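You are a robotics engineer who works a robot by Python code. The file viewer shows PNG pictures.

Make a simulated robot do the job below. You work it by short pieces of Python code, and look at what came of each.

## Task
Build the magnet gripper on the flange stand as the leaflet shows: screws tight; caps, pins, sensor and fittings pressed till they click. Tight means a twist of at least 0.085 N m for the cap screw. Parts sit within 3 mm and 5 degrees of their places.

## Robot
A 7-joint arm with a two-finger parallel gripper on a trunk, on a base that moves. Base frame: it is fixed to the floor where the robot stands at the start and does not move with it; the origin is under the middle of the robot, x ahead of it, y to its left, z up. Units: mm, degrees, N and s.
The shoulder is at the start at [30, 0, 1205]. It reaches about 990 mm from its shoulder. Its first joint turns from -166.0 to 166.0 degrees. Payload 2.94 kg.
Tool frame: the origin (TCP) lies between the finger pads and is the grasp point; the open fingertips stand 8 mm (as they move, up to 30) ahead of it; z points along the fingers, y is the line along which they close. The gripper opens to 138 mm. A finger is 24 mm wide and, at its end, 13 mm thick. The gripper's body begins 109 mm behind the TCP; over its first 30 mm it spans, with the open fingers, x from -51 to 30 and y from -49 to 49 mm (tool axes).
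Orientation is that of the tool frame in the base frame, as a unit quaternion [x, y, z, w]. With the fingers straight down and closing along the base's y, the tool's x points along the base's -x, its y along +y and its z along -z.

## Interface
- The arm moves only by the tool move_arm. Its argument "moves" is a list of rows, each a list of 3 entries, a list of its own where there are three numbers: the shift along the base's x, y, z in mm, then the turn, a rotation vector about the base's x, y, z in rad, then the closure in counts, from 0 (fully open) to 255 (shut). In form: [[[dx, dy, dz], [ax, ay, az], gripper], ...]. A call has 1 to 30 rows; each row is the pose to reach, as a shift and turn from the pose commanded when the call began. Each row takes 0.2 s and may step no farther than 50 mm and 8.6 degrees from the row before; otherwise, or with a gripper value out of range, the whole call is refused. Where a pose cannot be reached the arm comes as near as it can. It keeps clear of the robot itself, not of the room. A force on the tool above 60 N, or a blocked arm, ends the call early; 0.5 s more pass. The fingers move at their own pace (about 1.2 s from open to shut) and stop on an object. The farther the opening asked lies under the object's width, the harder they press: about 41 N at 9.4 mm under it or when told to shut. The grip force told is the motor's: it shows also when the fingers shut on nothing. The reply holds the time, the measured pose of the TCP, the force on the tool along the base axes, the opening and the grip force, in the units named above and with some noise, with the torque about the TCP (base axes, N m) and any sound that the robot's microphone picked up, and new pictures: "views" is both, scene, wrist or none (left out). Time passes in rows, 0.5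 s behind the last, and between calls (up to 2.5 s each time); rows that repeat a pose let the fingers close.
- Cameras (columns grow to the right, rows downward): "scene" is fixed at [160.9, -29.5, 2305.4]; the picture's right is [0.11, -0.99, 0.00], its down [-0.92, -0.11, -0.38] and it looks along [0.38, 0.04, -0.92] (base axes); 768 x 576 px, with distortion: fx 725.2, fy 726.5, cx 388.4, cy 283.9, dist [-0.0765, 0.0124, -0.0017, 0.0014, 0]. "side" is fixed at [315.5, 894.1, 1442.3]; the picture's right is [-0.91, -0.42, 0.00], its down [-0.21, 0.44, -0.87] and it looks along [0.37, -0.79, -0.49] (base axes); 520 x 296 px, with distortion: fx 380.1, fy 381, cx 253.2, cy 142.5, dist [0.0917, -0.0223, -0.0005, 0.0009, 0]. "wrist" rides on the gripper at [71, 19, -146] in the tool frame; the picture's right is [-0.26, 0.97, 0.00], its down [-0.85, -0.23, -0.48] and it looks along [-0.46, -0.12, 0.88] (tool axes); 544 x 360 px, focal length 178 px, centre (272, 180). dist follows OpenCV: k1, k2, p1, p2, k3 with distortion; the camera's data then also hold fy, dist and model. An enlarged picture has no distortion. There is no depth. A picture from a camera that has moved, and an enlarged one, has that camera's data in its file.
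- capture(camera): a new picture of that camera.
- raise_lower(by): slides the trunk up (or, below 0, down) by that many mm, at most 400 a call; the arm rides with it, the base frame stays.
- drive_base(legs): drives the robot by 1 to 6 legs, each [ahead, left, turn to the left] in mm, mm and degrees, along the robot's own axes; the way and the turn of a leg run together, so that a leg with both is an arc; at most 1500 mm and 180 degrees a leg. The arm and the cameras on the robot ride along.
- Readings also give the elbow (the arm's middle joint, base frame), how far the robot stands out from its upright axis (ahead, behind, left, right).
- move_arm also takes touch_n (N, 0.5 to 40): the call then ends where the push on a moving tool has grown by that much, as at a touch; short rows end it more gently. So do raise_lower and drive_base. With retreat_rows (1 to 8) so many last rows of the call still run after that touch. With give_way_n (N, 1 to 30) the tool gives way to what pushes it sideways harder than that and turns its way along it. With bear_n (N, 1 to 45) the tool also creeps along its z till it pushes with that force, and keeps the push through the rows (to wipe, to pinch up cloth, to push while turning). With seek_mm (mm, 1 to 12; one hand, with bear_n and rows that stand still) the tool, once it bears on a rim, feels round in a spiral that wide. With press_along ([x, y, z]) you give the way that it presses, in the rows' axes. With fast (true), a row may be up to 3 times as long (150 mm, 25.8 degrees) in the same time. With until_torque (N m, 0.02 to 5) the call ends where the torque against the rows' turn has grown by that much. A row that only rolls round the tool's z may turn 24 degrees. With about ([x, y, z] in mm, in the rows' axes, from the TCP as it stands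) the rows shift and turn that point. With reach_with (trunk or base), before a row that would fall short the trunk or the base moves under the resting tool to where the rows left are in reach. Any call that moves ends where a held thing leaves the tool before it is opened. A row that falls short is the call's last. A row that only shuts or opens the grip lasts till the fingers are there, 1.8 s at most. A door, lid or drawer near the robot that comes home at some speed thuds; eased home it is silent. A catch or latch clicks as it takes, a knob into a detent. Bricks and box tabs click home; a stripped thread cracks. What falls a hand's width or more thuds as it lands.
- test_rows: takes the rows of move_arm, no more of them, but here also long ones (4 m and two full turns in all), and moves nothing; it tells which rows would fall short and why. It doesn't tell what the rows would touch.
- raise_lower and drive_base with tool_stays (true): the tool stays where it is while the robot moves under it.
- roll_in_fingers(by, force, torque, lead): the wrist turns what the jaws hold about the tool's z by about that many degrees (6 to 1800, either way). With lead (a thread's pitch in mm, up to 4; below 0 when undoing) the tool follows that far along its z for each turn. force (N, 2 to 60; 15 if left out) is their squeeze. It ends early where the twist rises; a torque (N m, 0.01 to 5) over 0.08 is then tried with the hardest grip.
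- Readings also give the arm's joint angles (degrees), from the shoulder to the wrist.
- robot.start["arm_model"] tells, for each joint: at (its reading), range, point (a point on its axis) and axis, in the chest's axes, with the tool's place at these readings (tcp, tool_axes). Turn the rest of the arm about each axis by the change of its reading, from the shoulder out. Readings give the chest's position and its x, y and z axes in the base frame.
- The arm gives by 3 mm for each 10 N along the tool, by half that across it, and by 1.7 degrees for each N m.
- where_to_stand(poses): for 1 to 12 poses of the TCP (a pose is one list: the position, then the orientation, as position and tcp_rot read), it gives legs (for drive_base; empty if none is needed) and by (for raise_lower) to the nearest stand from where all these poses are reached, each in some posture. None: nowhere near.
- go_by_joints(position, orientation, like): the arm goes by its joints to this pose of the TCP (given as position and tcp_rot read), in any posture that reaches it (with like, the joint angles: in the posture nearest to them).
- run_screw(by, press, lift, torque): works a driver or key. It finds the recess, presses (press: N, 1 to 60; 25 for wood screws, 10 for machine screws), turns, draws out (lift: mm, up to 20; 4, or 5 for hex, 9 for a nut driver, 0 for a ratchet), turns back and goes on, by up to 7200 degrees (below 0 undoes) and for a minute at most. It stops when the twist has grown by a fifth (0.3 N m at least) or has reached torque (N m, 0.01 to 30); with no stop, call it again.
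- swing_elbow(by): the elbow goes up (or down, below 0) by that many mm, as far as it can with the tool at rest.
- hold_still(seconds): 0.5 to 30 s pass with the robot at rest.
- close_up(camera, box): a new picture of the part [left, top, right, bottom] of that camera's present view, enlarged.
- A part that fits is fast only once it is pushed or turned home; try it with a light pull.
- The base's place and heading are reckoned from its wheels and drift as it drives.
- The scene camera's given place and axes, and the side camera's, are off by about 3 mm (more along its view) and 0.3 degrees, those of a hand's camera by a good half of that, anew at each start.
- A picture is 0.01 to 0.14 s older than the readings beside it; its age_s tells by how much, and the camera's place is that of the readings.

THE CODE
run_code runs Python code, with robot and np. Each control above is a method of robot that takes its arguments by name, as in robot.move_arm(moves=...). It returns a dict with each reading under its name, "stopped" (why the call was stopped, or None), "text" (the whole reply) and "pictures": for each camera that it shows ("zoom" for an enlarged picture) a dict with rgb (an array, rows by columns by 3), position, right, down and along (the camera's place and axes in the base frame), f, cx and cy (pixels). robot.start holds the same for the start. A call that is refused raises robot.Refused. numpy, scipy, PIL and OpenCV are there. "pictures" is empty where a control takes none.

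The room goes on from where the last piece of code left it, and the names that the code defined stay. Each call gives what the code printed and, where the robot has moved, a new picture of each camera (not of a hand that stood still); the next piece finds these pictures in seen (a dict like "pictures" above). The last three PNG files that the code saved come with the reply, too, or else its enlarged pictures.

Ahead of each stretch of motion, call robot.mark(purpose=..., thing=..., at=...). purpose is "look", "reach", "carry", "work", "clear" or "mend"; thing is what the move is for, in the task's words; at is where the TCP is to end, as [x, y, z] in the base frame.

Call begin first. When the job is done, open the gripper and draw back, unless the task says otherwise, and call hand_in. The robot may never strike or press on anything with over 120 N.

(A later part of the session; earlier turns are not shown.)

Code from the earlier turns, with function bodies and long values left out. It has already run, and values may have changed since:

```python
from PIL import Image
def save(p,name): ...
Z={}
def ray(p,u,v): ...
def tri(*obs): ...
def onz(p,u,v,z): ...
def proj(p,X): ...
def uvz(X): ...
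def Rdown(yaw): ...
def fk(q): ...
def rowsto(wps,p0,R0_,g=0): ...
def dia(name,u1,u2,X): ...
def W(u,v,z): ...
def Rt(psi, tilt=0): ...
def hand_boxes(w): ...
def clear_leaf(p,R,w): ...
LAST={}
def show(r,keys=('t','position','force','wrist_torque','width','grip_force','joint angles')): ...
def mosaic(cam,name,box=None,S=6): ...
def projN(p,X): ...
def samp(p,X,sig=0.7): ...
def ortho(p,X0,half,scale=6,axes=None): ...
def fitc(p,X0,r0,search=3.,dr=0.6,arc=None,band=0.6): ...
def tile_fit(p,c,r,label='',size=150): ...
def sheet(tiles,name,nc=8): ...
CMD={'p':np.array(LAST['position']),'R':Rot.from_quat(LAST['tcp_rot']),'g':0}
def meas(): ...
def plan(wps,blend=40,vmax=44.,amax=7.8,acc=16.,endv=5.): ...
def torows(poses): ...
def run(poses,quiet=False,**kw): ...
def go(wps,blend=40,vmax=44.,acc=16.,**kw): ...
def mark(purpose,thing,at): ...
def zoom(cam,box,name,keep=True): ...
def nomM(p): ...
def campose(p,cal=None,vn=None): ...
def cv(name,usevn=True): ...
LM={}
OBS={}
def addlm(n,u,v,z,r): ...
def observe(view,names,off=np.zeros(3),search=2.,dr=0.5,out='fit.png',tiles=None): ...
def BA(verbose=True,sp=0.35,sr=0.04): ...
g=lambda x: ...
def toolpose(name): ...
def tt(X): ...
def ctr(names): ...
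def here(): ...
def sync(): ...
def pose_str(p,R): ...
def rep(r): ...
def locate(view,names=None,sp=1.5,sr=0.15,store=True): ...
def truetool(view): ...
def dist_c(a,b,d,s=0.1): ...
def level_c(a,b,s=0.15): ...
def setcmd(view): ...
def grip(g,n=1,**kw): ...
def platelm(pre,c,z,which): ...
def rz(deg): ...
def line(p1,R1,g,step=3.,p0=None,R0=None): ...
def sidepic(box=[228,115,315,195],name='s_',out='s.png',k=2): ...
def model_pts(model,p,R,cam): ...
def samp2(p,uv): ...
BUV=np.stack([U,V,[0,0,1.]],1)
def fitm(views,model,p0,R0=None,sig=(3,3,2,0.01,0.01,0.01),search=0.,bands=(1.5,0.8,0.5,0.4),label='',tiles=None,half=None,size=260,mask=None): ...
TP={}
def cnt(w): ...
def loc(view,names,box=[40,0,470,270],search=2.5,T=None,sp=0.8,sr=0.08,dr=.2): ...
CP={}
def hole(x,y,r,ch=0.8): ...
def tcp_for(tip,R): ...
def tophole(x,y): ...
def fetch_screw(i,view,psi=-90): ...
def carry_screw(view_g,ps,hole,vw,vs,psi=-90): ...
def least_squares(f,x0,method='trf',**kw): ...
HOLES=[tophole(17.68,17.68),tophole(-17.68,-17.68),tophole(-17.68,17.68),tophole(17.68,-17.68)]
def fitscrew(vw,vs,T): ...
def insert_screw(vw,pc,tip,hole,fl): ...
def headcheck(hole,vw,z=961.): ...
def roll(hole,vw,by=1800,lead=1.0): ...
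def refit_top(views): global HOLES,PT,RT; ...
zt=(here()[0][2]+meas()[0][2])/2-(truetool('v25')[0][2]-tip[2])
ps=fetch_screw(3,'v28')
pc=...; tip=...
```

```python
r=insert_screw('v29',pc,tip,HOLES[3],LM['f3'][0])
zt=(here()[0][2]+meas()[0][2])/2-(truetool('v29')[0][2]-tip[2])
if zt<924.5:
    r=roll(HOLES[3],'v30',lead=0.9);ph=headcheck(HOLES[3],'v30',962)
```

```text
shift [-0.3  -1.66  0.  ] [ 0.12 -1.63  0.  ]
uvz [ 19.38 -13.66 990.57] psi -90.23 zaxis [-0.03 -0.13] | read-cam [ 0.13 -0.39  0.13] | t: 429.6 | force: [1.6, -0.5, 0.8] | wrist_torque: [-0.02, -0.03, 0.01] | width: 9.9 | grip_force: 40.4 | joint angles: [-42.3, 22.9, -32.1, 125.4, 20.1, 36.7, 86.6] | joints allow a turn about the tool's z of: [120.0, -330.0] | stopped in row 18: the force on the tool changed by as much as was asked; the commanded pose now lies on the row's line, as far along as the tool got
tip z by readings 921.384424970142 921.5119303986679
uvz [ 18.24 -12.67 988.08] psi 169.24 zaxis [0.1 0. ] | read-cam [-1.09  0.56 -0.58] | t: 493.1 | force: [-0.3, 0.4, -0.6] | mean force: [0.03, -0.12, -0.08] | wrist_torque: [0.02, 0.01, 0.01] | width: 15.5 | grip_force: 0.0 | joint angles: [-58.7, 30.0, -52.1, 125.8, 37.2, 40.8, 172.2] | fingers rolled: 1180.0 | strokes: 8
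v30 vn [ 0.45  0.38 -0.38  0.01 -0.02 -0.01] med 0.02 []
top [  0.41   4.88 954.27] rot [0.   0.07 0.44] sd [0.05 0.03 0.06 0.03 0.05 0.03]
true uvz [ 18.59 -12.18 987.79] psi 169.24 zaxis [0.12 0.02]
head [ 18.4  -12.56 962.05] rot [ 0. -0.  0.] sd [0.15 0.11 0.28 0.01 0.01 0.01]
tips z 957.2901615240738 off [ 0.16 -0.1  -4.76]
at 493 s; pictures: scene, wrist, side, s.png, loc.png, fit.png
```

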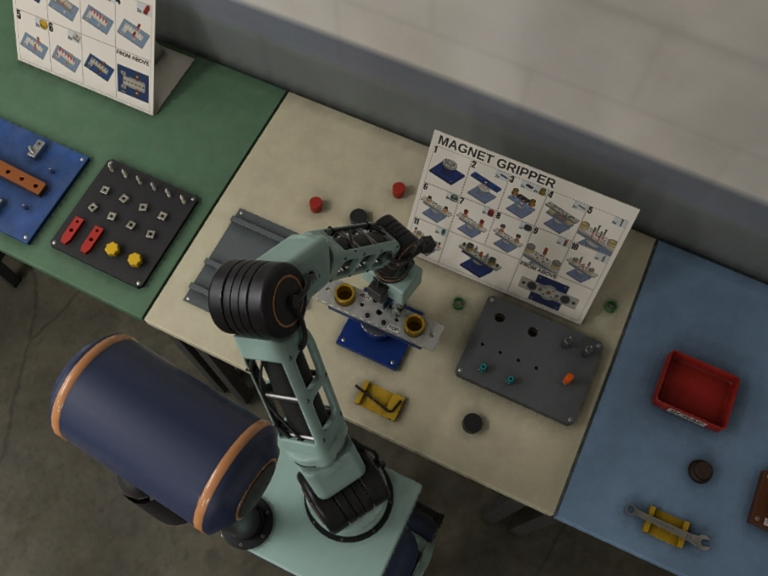

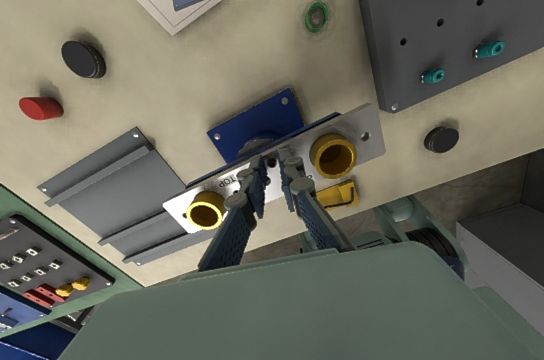

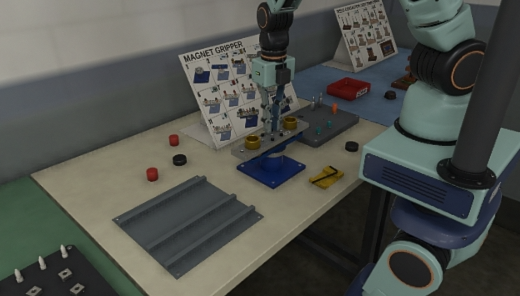

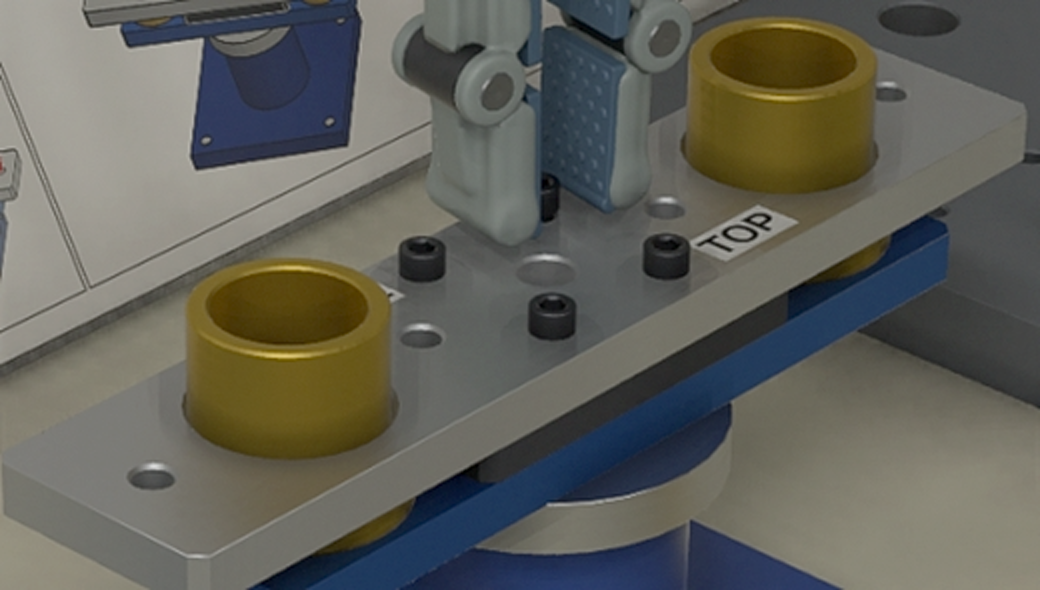

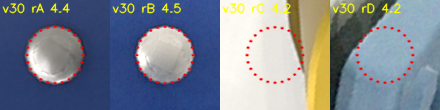

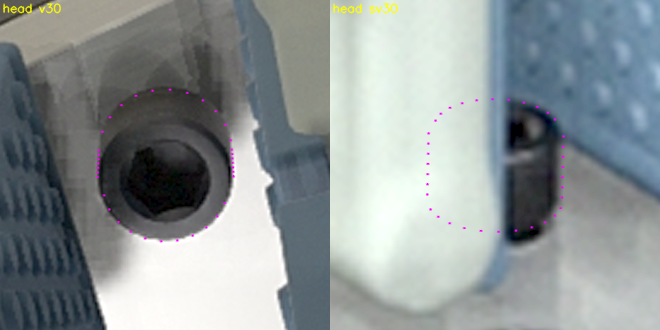

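```python
r=roll(HOLES[3],'v31',by=1000,lead=0.8);ph=headcheck(HOLES[3],'v31',960.5)
```

```text
uvz [ 19.89 -13.3  986.22] psi -81.08 zaxis [-0.34  0.19] | read-cam [-0.97  1.26 -0.62] | t: 541.8 | force: [-0.2, 0.7, 0.6] | mean force: [-0.03, -0.23, 0.33] | wrist_torque: [0.07, -0.02, 0.01] | width: 15.5 | grip_force: 0.1 | joint angles: [-34.8, 22.3, -23.6, 125.2, 15.6, 35.6, 81.6] | fingers rolled: 646.0 | strokes: 6 | stopped: the twist at the wrist rose to the torque asked for
v31 vn [-1.29  1.06 -0.2   0.05  0.06  0.03] med 0.04 []
top [  0.47   4.78 954.  ] rot [-0.01  0.11  0.28] sd [0.04 0.03 0.08 0.04 0.05 0.03]
true uvz [ 18.1  -12.61 986.37] psi -81.05 zaxis [-0.41  0.21]
head [ 18.33 -12.77 960.48] rot [-0. -0. -0.] sd [0.11 0.15 0.27 0.01 0.01 0.01]
tips z 955.8692888730739 off [ 0.05  0.35 -4.61]
at 542 s; pictures: scene, wrist, side, s.png, loc.png, fit.png
```

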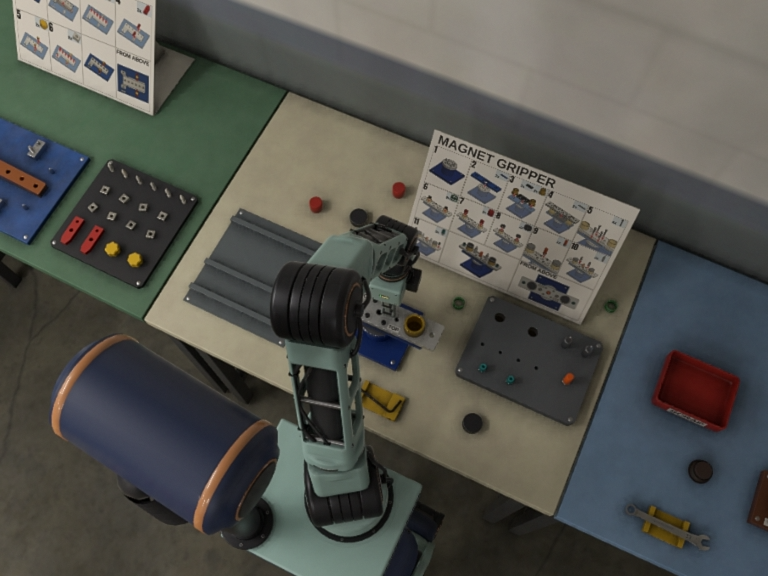

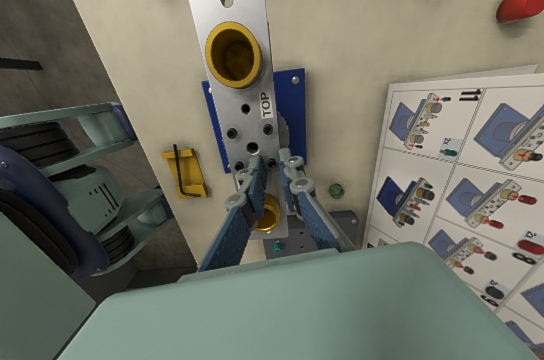

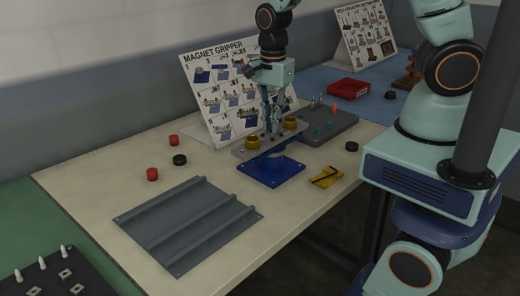

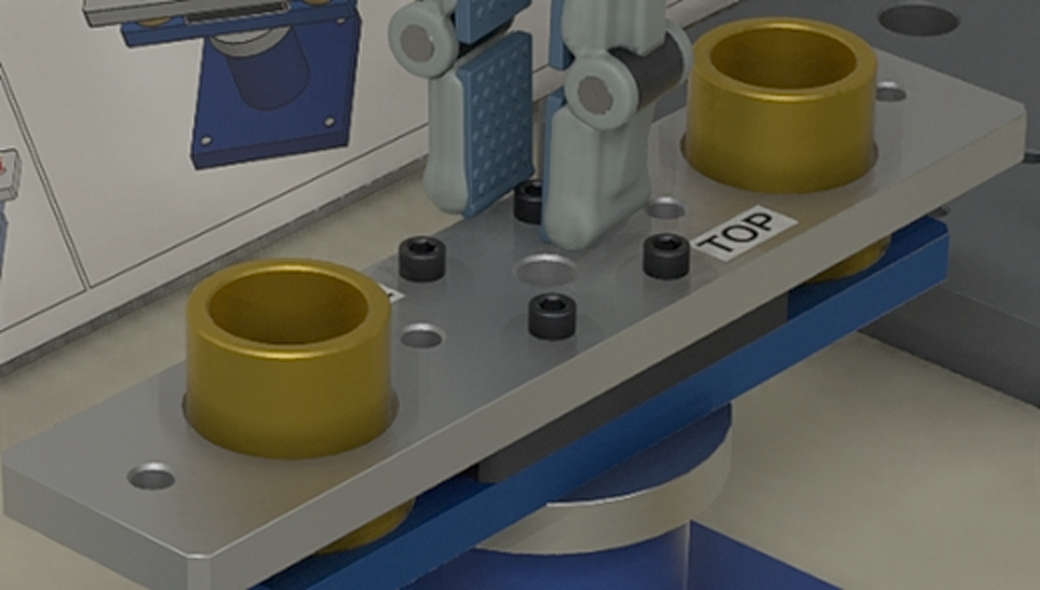

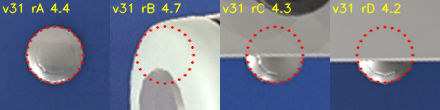

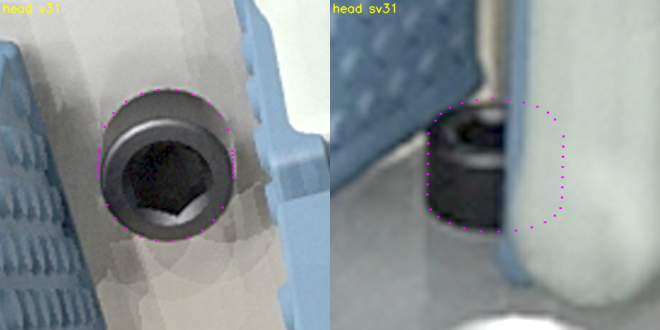

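```python
zoom('scene',[420,270,520,345],'cspr',keep=False);zoom('scene',[430,385,530,460],'ccap2',keep=False)
T=[]
SPR=[('c',-1,12.5,'far'),('c',-1,10.5,'all'),('c',-15.5,12.5,'near')]
TP['spr1'],_=fitm(['cspr','v9','v13','v8','s_stand'],SPR,W(124,-123,863.5),sig=(2,2,2,.01,.01,.01),search=2.5,label='spr1',tiles=T,size=240)
TP['spr2'],_=fitm(['spr2','v10b'],SPR,W(254,-423,TP['spr1'][2]),sig=(3,3,.3,.01,.01,.01),search=5,label='spr2',tiles=T,size=240)
MAG=[('c',0,14.2,'far'),('s',-23,-1,14.5),('c',-24.3,14.5,'near')]
for k,vs in [('red1',['loose','s_loose','v1']),('red2',['loose','s_loose','v1','v11'])]:
    X,e=tri(*[(cv(o[0]),)+o[1:] for o in {'red1':(('loose',124,252),('s_loose',161,205)),'red2':(('loose',624,165),('s_loose',259,54))}[k]]);print(uvz(X),e)
    TP[k],_=fitm(vs,MAG,X,sig=(2,2,2,.01,.01,.01),search=2,label=k,tiles=T,size=240)
CAP=[('c',0,19.5,'far'),('s',-13,-1,20),('c',-14,20,'near')]
for k,vs in [('cap1',['loose','s_loose','v11']),('cap2',['ccap2','s_tray','v15','v10'])]:
    X,e=tri(*[(cv(o[0]),)+o[1:] for o in {'cap1':(('loose',382,337),('s_loose',285,148)),'cap2':(('tray',150,507),('s_tray',396,237))}[k]]);print(uvz(X),e)
    TP[k],_=fitm(vs,CAP,X,sig=(2,2,2,.01,.01,.01),search=2,label=k,tiles=T,size=240)
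sheet(T,'fit.png',7)
```

```text
spr1 [ 123.46 -122.74  863.37] rot [-0. -0. -0.] sd [0.07 0.05 0.12 0.01 0.01 0.01]
spr2 [ 257.88 -421.66  863.36] rot [ 0. -0.  0.] sd [0.18 0.09 0.24 0.01 0.01 0.01]
[200.74 261.47 874.7 ] [0.4, 0.4]
red1 [200.64 261.72 875.11] rot [-0. -0.  0.] sd [0.13 0.08 0.2  0.01 0.01 0.01]
[315.63 108.69 873.32] [0.4, 0.4]
red2 [315.07 109.08 875.08] rot [ 0. -0.  0.] sd [0.14 0.06 0.15 0.01 0.01 0.01]
[215.6  161.62 863.4 ] [0.1, 0.1]
cap1 [215.27 161.82 863.84] rot [ 0. -0. -0.] sd [0.15 0.1  0.18 0.01 0.01 0.01]
[-101.76 -250.31  862.81] [0.3, 0.3]
cap2 [-102.1  -250.45  863.76] rot [-0.  0. -0.] sd [0.05 0.05 0.08 0.01 0.01 0.01]
at 542 s; pictures: fit.png
```

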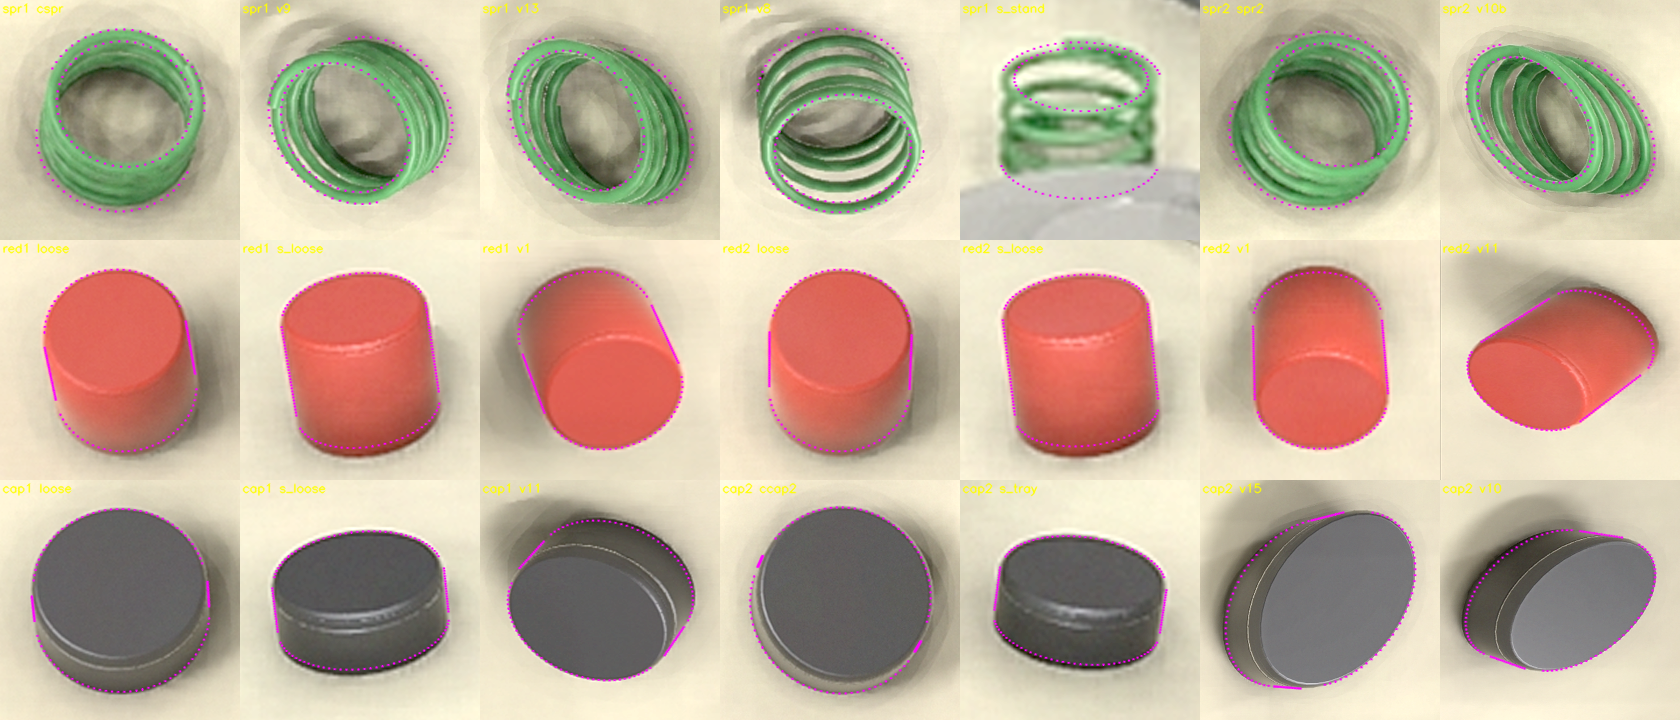

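```python
for k,v in {'LT':(('leaf',149,31),('s_leaf',124,73)),'RT':(('leaf',711,245),('s_leaf',322,22)),'LB':(('leaf',58,356),('s_leaf',205,273))}.items():
    X,e=tri(*[(cv(o[0]),)+o[1:] for o in v]);print(k,uvz(X),e)
print('RB',uvz(onz(cv('v10'),2*277,2*277,850)),uvz(onz(cv('leaf'),547,560,849)))
LP=np.array([W(189+(149+d)*s+d,v,848+268*s) for s in np.linspace(0,1,70) for v in np.linspace(-378,44,90) for d in (0,3)])
sh=np.array(LAST['chest position'])+np.array(LAST['chest axes'][0])*30*np.array([1,1,0]);print(uvz(sh))
for name,w in [('spr2',36),('red2',42)]:
  out=[]
  for psi in range(-180,180,10):
    for tilt in [-25,-20,-15,-10,0,10,15,20,25]:
        R=Rt(psi,tilt);p=tcp_for(TP[name]+[0,0,-6],R);wr=p-R.apply([0,0,272])
        c=clear_leaf(p,R,w)
        if c.min()>15 and np.linalg.norm(wr-sh)<700: print(name,psi,tilt,round(np.linalg.norm(wr-sh)),c.round(0))
```

```text
LT [ 336.56   43.96 1112.48] [0.7, 0.7]
RT [ 341.79 -374.95 1111.83] [1.0, 1.0]
LB [188.33  42.27 850.01] [0.3, 0.3]
RB [ 192.34 -376.25  850.  ] [ 193.4  -377.17  849.  ]
[-350.81 -109.52 1203.4 ]
spr2 -120 -25 693 [30. 22. 44. 74. 24. 96.]
spr2 60 15 687 [ 28.  16.  31.  33. 115.  59.]
spr2 60 20 690 [ 29.  19.  38.  45. 124.  78.]
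spr2 60 25 694 [ 31.  22.  44.  58. 132.  96.]
spr2 70 10 695 [ 29.  20.  31.  21. 109.  35.]
red2 -60 10 692 [ 66.  41.  27.  18. 116.  33.]
red2 -60 15 690 [ 67.  46.  33.  29. 127.  53.]
red2 -60 20 688 [ 68.  50.  39.  41. 136.  72.]
red2 -60 25 688 [ 69.  53.  45.  54. 145.  90.]
red2 -50 15 676 [ 66.  40.  24.  23. 118.  47.]
red2 -50 20 671 [ 66.  43.  28.  34. 127.  65.]
red2 -50 25 666 [ 67.  46.  33.  45. 135.  83.]
red2 -40 15 664 [ 66.  36.  16.  19. 108.  40.]
red2 -40 20 654 [ 66.  37.  20.  27. 116.  58.]
red2 -40 25 645 [ 66.  40.  23.  36. 123.  75.]
red2 -30 25 625 [ 65.  35.  16.  29. 111.  66.]
red2 120 -25 689 [70. 53. 46. 71. 18. 90.]
at 542 s; pictures: none, as the robot has not moved
```

```python
setcmd('v31');p0=CMD['p'].copy();R=Rt(0);s=tcp_for(TP['spr1']+[0,0,-6.5],R)
mark('clear','cap screw',p0+[0,0,40]);mark('reach','spring',s)
r=go([(np.r_[p0[:2],1030],CMD['R'],cnt(20)),(np.r_[s[:2],1015],R,cnt(38)),(s,R,cnt(38))],blend=[18,45])
loc('v32',['tA','tD','rA','rB','rC'],box=[60,0,480,260]);Image.fromarray(Z['v32']['rgb']).resize((1260,780)).save('m.png')
T=[];ps,_=fitm(['v32'],SPR,TP['spr1'],sig=(1,1,.05,.01,.01,.01),search=1,label='spr',tiles=T,size=400);sheet(T,'fit.png')
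```

```text
uvz [ 123.2  -123.91  887.25] psi 0.10 zaxis [-0.12  0.02] | read-cam [0.03 0.97 0.35] | t: 545.6 | force: [0.0, 0.5, -0.8] | wrist_torque: [-0.03, 0.02, 0.03] | width: 37.6 | grip_force: 0.0 | joint angles: [-2.7, 43.0, -6.1, 107.1, 8.3, 30.3, -8.5] | joints allow a turn about the tool's z of: [220.0, -220.0]
v32 vn [ 0.34 -0.04 -0.27 -0.01 -0.02  0.02] med 0.03 [('tA', 2.0)]
true uvz [ 123.61 -123.83  887.01] psi 0.11 zaxis [-0.09  0.02] | cmd uvz [ 123.46 -123.24  887.37] psi 0.00 zaxis [0. 0.]
spr [ 123.36 -122.66  863.37] rot [-0.  0. -0.] sd [0.09 0.08 0.05 0.01 0.01 0.01]
at 546 s; pictures: scene, wrist, side, loc.png, m.png, fit.png
```

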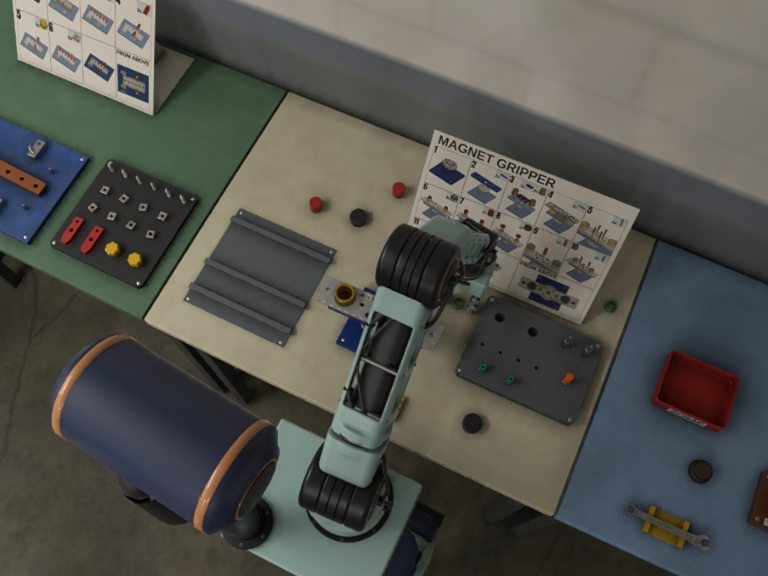

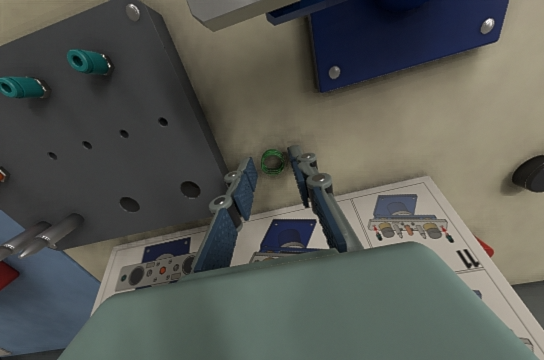

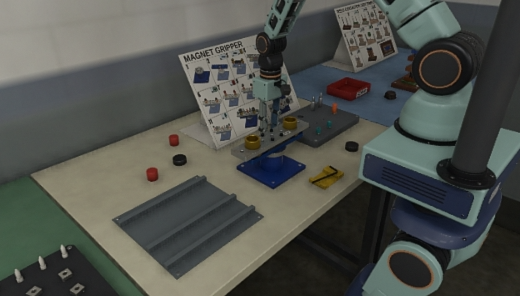

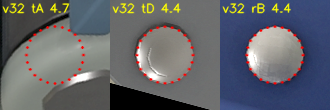

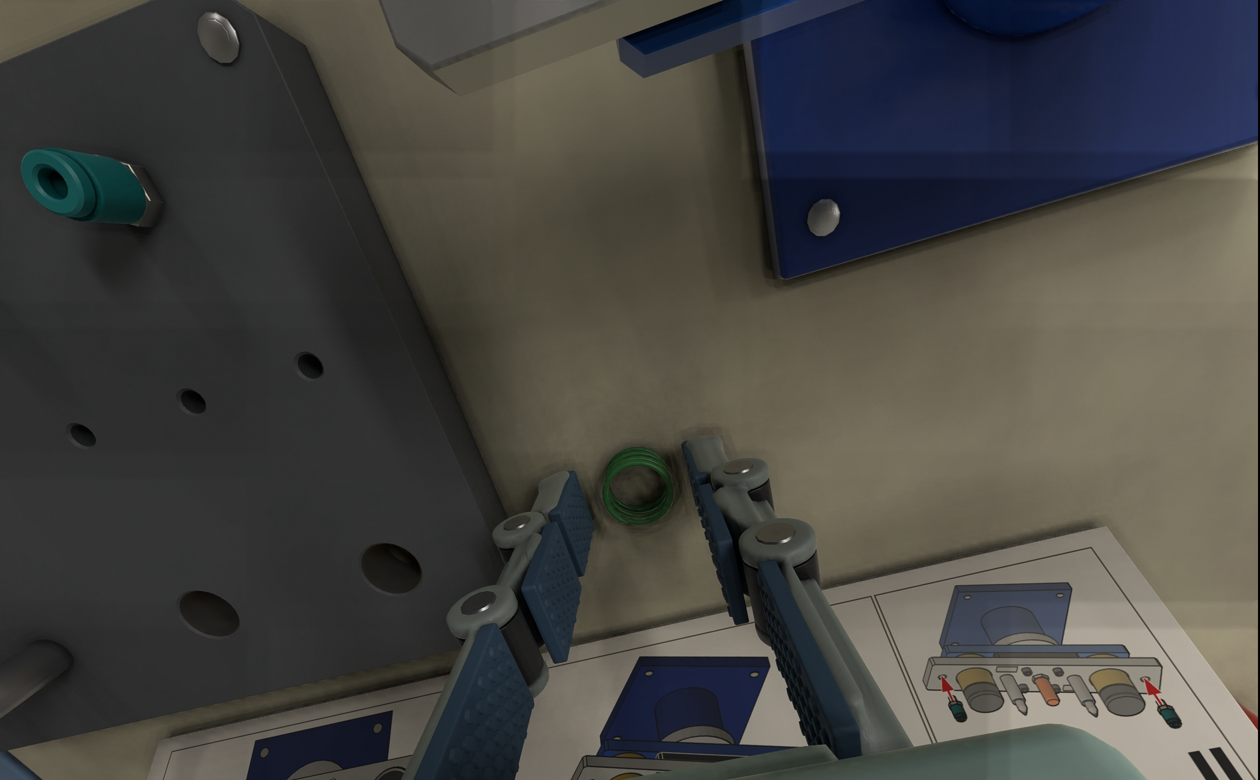

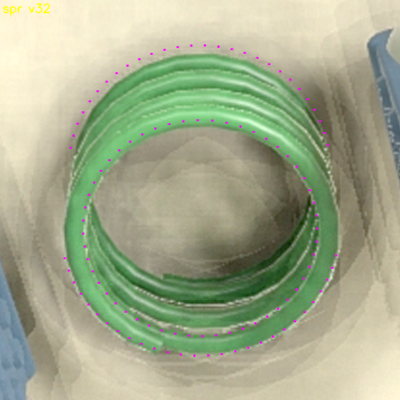

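```python
OBS.pop(('v32','tA'),None);setcmd('v32');R=Rt(0);s=np.r_[tcp_for(ps,R)[:2],CMD['p'][2]]
G=cnt(21.5);r=run([(s,R,cnt(31)),(s,R,G)],quiet=True);r=grip(G)
R2=Rt(45);tgt=np.r_[tcp_for(CP['R'],R2)[:2],1021.]
mark('carry','spring',tgt)
if r['grip_force']>4 and r['width']>21.8:
    r=go([(np.r_[s[:2],1035],R,G),(np.r_[tgt[:2],1040],R2,G),(tgt,R2,G)],blend=[40,12])
    sidepic([255,95,325,150],'s33')
    loc('v33',['rA','rB','rC','rD','tA','tD'],box=[100,0,420,250]);Image.fromarray(Z['v33']['rgb'][600:1200,700:1400]).save('m.png')
```

```text
uvz [ 123.19 -122.33  888.84] psi 0.04 zaxis [0.05 0.06] | read-cam [-0.25 -0.07 -1.04] | t: 546.6 | force: [-0.6, 0.6, -0.3] | mean force: [0.15, -0.05, 0.05] | wrist_torque: [0.06, -0.03, 0.04] | width: 24.7 | grip_force: 10.0 | joint angles: [-2.9, 42.9, -6.1, 107.3, 8.3, 30.2, -8.4] | joints allow a turn about the tool's z of: [220.0, -220.0]
uvz [   1.77  -70.62 1021.31] psi 44.93 zaxis [0.09 0.17] | read-cam [-0.37  0.54  0.49] | t: 549.6 | force: [0.1, -0.1, 0.1] | wrist_torque: [-0.02, -0.01, 0.03] | width: 24.7 | grip_force: 10.5 | joint angles: [-4.3, 12.6, 1.6, 129.5, -0.4, 37.8, -38.3] | joints allow a turn about the tool's z of: [270.0, -190.0]
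v33 vn [-0.28 -0.62 -0.17 -0.06  0.02 -0.  ] med 0.06 [('rA', 1.3), ('rB', 3.4)]
true uvz [   1.71  -71.46 1021.11] psi 44.92 zaxis [0.1  0.11] | cmd uvz [   1.46  -71.71 1021.  ] psi 45.00 zaxis [0. 0.]
at 550 s; pictures: scene, wrist, side, s.png, loc.png, m.png
```

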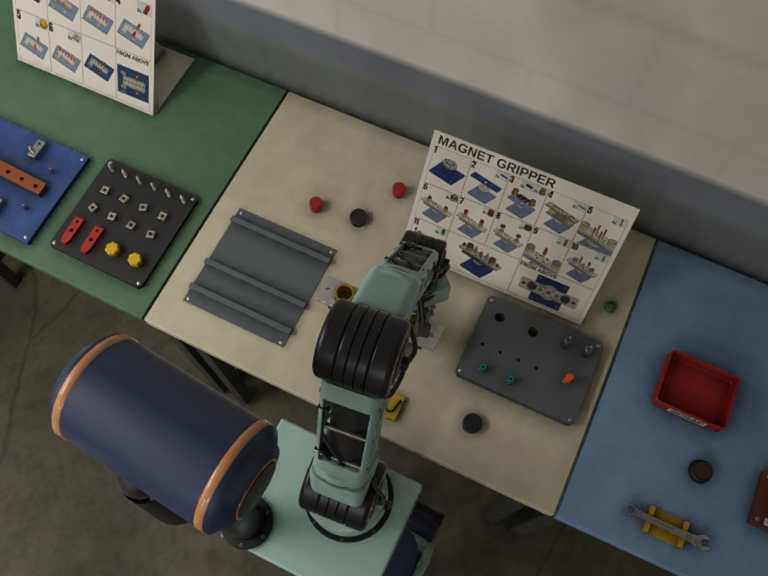

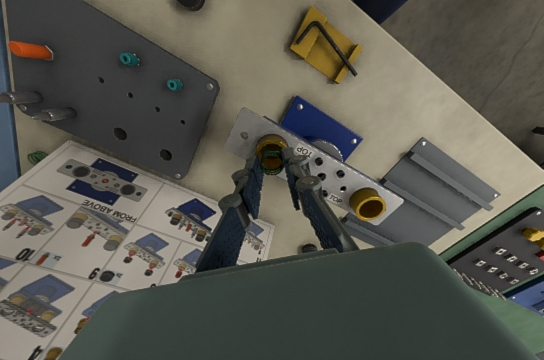

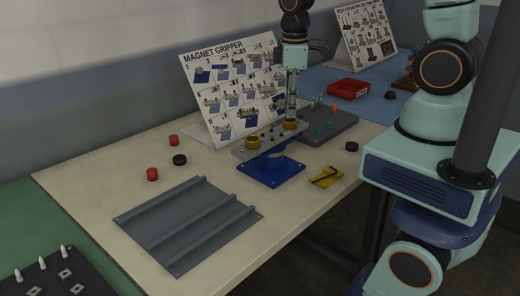

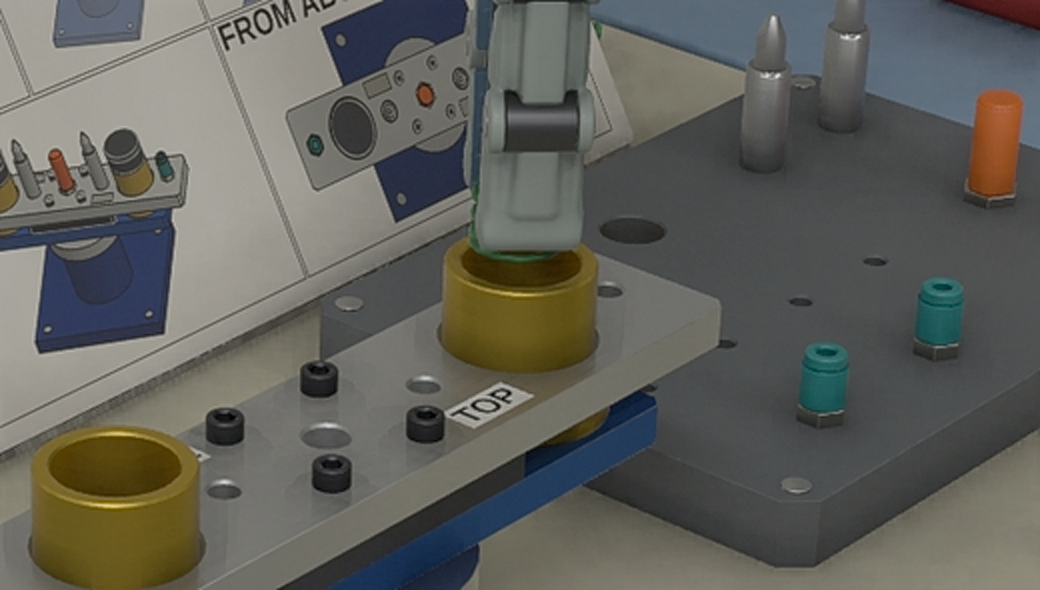

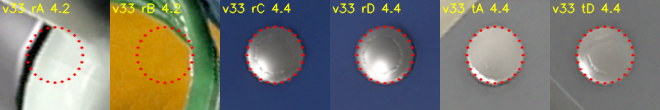

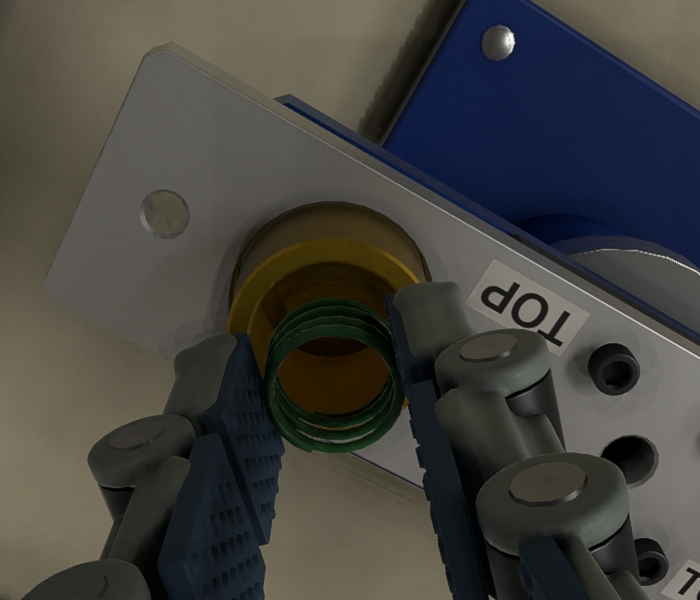

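```python
for n in ['rA','rB']: OBS.pop(('v33',n),None)
locate('v33',sp=.8,sr=.08)
CUPT=[('c',0,20,'all'),('c',0,15.5,'all'),('s',-19,-1,20)]
T=[]
CP['R'],_=fitm(['v33','s33','s29','v30'],CUPT,CP['R'],sig=(1,1,.3,.01,.01,.01),label='R',tiles=T)
CP['L'],_=fitm(['v33','s33','s29','v29','v31'],CUPT,CP['L'],sig=(1,1,.3,.01,.01,.01),label='L',tiles=T)
setcmd('v33');R=CMD['R'];p2=np.r_[tcp_for(CP['R'],R)[:2],1008.6];print((p2-CMD['p'])@BUV)
mark('carry','spring',p2)
r=run(line(p2,R,G,3.2)+[(p2,R,G)],touch_n=4)
if not r['stopped']:
    mark('clear','spring',p2);r=grip(cnt(36))
    zoom('wrist',[225,125,315,195],'w_')
```

```text
v33 vn [-0.32 -0.63 -0.17 -0.06  0.01  0.  ] med 0.05 []
R [  1.04 -71.2  975.79] rot [ 0. -0. -0.] sd [0.03 0.03 0.05 0.01 0.01 0.01]
L [  0.21  80.88 975.84] rot [-0. -0.  0.] sd [0.02 0.03 0.05 0.01 0.01 0.01]
[ -0.36  -0.14 -12.52]
uvz [   1.46  -71.85 1008.71] psi 44.85 zaxis [0.03 0.12] | read-cam [ 0.53  1.55 -1.01] | t: 550.9 | force: [-0.9, -0.2, 1.3] | wrist_torque: [0.0, 0.03, 0.01] | width: 24.7 | grip_force: 9.4 | joint angles: [-4.2, 14.3, 1.5, 130.1, -0.4, 35.6, -38.4] | joints allow a turn about the tool's z of: [270.0, -190.0]
uvz [   1.73  -71.93 1009.02] psi 44.85 zaxis [0.03 0.14] | read-cam [ 0.61  1.54 -1.02] | t: 551.7 | force: [0.4, -0.3, 1.1] | mean force: [-0.15, 0.13, 0.86] | wrist_torque: [0.01, 0.02, 0.01] | width: 36.0 | grip_force: 0.1 | joint angles: [-4.1, 14.2, 1.6, 130.0, -0.4, 35.6, -38.4] | joints allow a turn about the tool's z of: [270.0, -190.0]
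at 552 s; pictures: scene, wrist, side, w_.png
```

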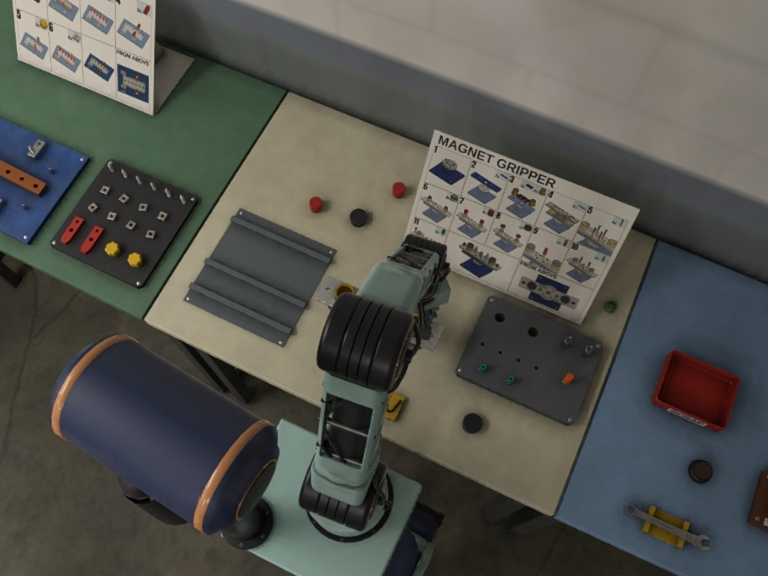

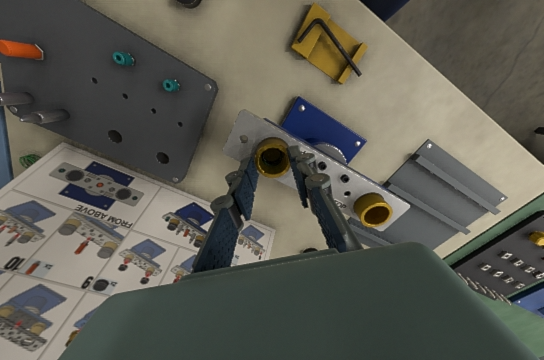

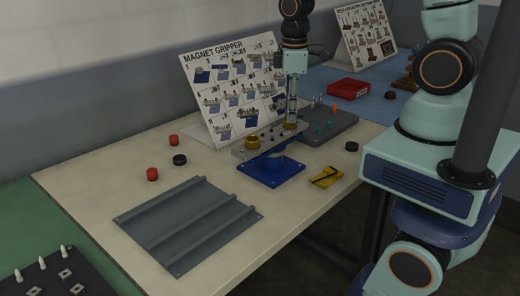

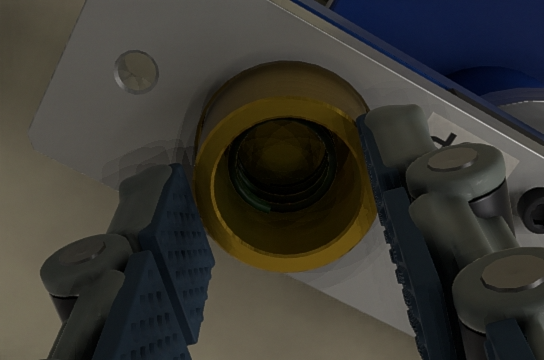

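```python
R=Rt(60,17);s=tcp_for(TP['spr2']+[0,0,-6],R);p0=CMD['p'].copy();G=cnt(36)
pre=s-R.apply([0,0,95])
wps=[(p0+[0,0,25],CMD['R'],G),(W(165,-440,1025),R,G),(pre,R,G),(s,R,G)]
pl=plan(wps,blend=[15,50,35]);print(len(pl),np.array([clear_leaf(p,Rr,36).min() for p,Rr,_ in pl]).round(0))
tr=robot.test_rows(moves=torows(pl))['text'];print(tr)
if 'every row' in tr and min(clear_leaf(p,Rr,36).min() for p,Rr,_ in pl)>14:
    mark('reach','spring',s);r=run(pl)
    LM['tB']=[W(156.9,-424.6,870.5),4.5];T=[];observe('ctray2',['tB'],tiles=T);observe('v10',['tB'],tiles=T)
    X,e=tri(*[(cv(v),cv(v)['cx']+OBS[(v,'tB')][0]*Z[v]['f'],cv(v)['cy']+OBS[(v,'tB')][1]*Z[v]['f']) for v in('ctray2','v10')]);print(uvz(X),e);LM['tB'][0]=X
    loc('v34',['tB','tC','tA','tD'],box=[130,0,544,260]);Image.fromarray(Z['v34']['rgb']).resize((1242,780)).save('m.png')
    T=[];ps,_=fitm(['v34'],SPR,TP['spr2'],sig=(1,1,.05,.01,.01,.01),search=2,label='spr',tiles=T,size=400);sheet(T,'fit.png')
```

```text
17 [207. 203. 187. 170. 154. 137. 121. 105.  88.  79.  74.  61.  42.  29.  23.  19.  17.]
every row is in reach
uvz [ 254.04 -429.88  886.03] psi 59.96 zaxis [ 8.36 14.27] | read-cam [ 0.    1.5  -0.33] | t: 555.4 | force: [-0.2, -0.3, -1.0] | wrist_torque: [-0.01, -0.03, 0.0] | width: 36.0 | grip_force: 0.3 | joint angles: [35.7, 73.9, 2.1, 42.3, 16.2, 65.9, -101.4] | joints allow a turn about the tool's z of: [280.0, -80.0]
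[ 156.59 -424.84  870.2 ] [0.1, 0.1]
v34 vn [-0.99 -0.29  0.04 -0.    0.02 -0.06] med 0.04 []
true uvz [ 253.23 -430.57  886.03] psi 59.90 zaxis [ 8.36 14.25] | cmd uvz [ 253.86 -429.63  886.53] psi 60.00 zaxis [ 8.38 14.51]
spr [ 257.95 -421.9   863.36] rot [-0.  0.  0.] sd [0.11 0.09 0.05 0.01 0.01 0.01]
at 555 s; pictures: scene, wrist, side, loc.png, m.png, fit.png
```

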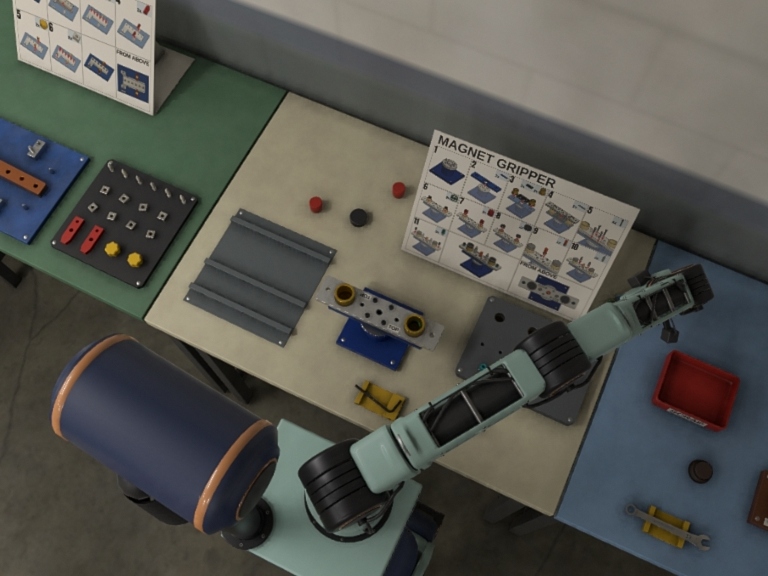

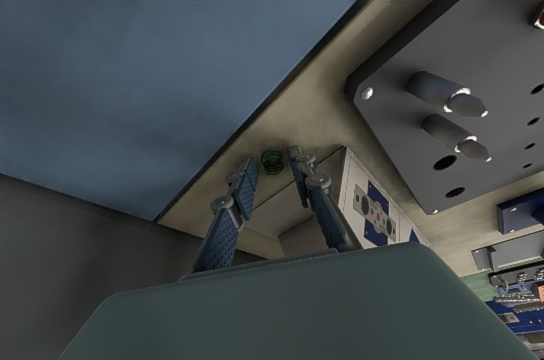

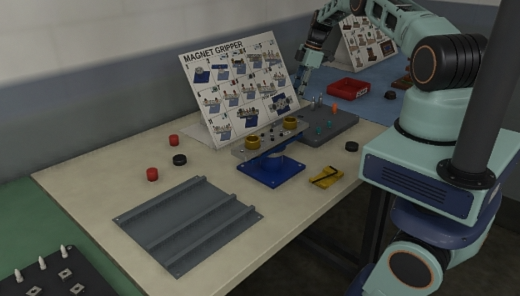

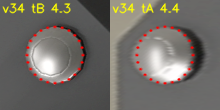

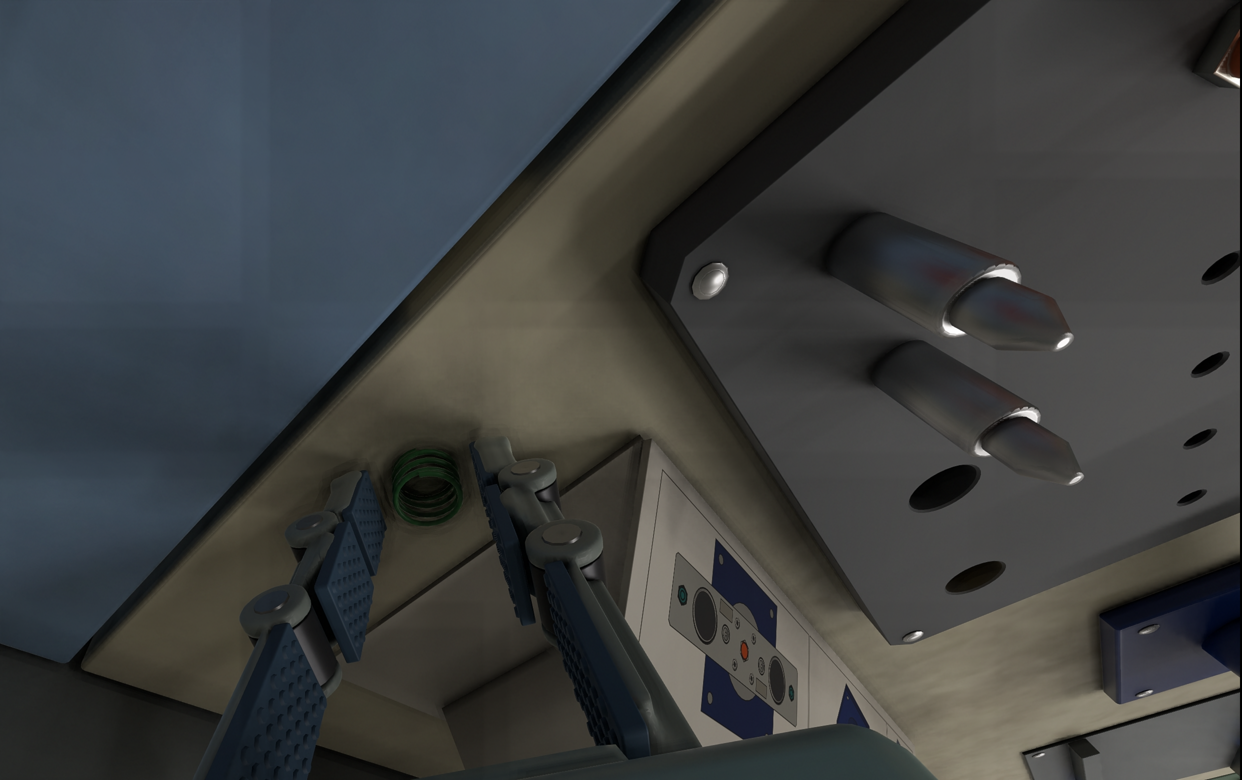

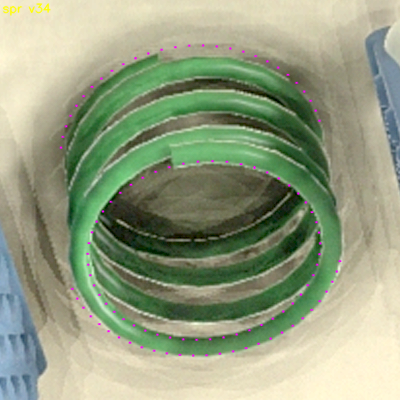

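```python
zoom('scene',[325,272,435,350],'c34')
setcmd('v34');R=Rt(60,17);s=tcp_for(ps+[0,0,-6],R)
G=cnt(21.5);r=run([(s,R,cnt(31)),(s,R,G)],quiet=True);r=grip(G)
R2=Rt(5,17);tgt=tcp_for(np.r_[CP['L'][:2],976.7+5+9.5],R2)
mark('carry','spring',tgt)
if r['grip_force']>4 and r['width']>21.8:
    wps=[(s-R.apply([0,0,95]),R,G),(W(165,-440,1030),R,G),(tgt+[0,0,25],R2,G),(tgt,R2,G)]
    pl=plan(wps,blend=[35,50,15]);cl=np.array([clear_leaf(p,Rr,26).min() for p,Rr,_ in pl]);print(cl.round(0))
    tr=robot.test_rows(moves=torows(pl[:30]))['text'];print(tr)
    if cl.min()>14 and 'every row' in tr:
        r=run(pl)
        sidepic([220,110,290,165],'s35')
        loc('v35',['rA','rB','rC','rD','rr0','rr1'],box=[100,0,440,250]);Image.fromarray(Z['v35']['rgb'][600:1200,700:1400]).save('m.png')
```

```text
uvz [ 254.16 -428.67  887.44] psi 59.88 zaxis [ 8.19 14.68] | read-cam [ 0.86  0.2  -0.84] | t: 556.4 | force: [0.8, 1.0, 0.9] | mean force: [-0.61, -0.33, -0.27] | wrist_torque: [0.0, -0.01, 0.0] | width: 25.3 | grip_force: 13.2 | joint angles: [35.7, 74.6, 2.2, 40.9, 16.3, 67.1, -101.1] | joints allow a turn about the tool's z of: [280.0, -80.0]
[ 25.  33.  45.  64.  76.  81.  90. 103. 116. 129. 143. 156. 170. 184. 198. 212. 227. 234. 227. 225.]
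every row is in reach
uvz [  -8.06   80.65 1019.82] psi 5.30 zaxis [16.49  1.69] | read-cam [-0.31  1.76  0.68] | t: 560.7 | force: [-0.3, -0.5, 0.2] | wrist_torque: [0.02, -0.02, -0.02] | width: 25.3 | grip_force: 13.5 | joint angles: [-33.6, 10.3, 0.6, 135.9, -24.1, 20.4, 51.0] | joints allow a turn about the tool's z of: [210.0, -260.0]
v35 vn [-0.59 -0.35  0.62 -0.01 -0.02  0.01] med 0.11 [('rA', 3.7), ('rB', 1.7)]
true uvz [  -8.45   80.14 1020.49] psi 5.31 zaxis [16.51  1.69] | cmd uvz [  -8.63   79.61 1020.37] psi 5.00 zaxis [16.69  1.46]
at 561 s; pictures: scene, wrist, side, s.png, loc.png, m.png
```

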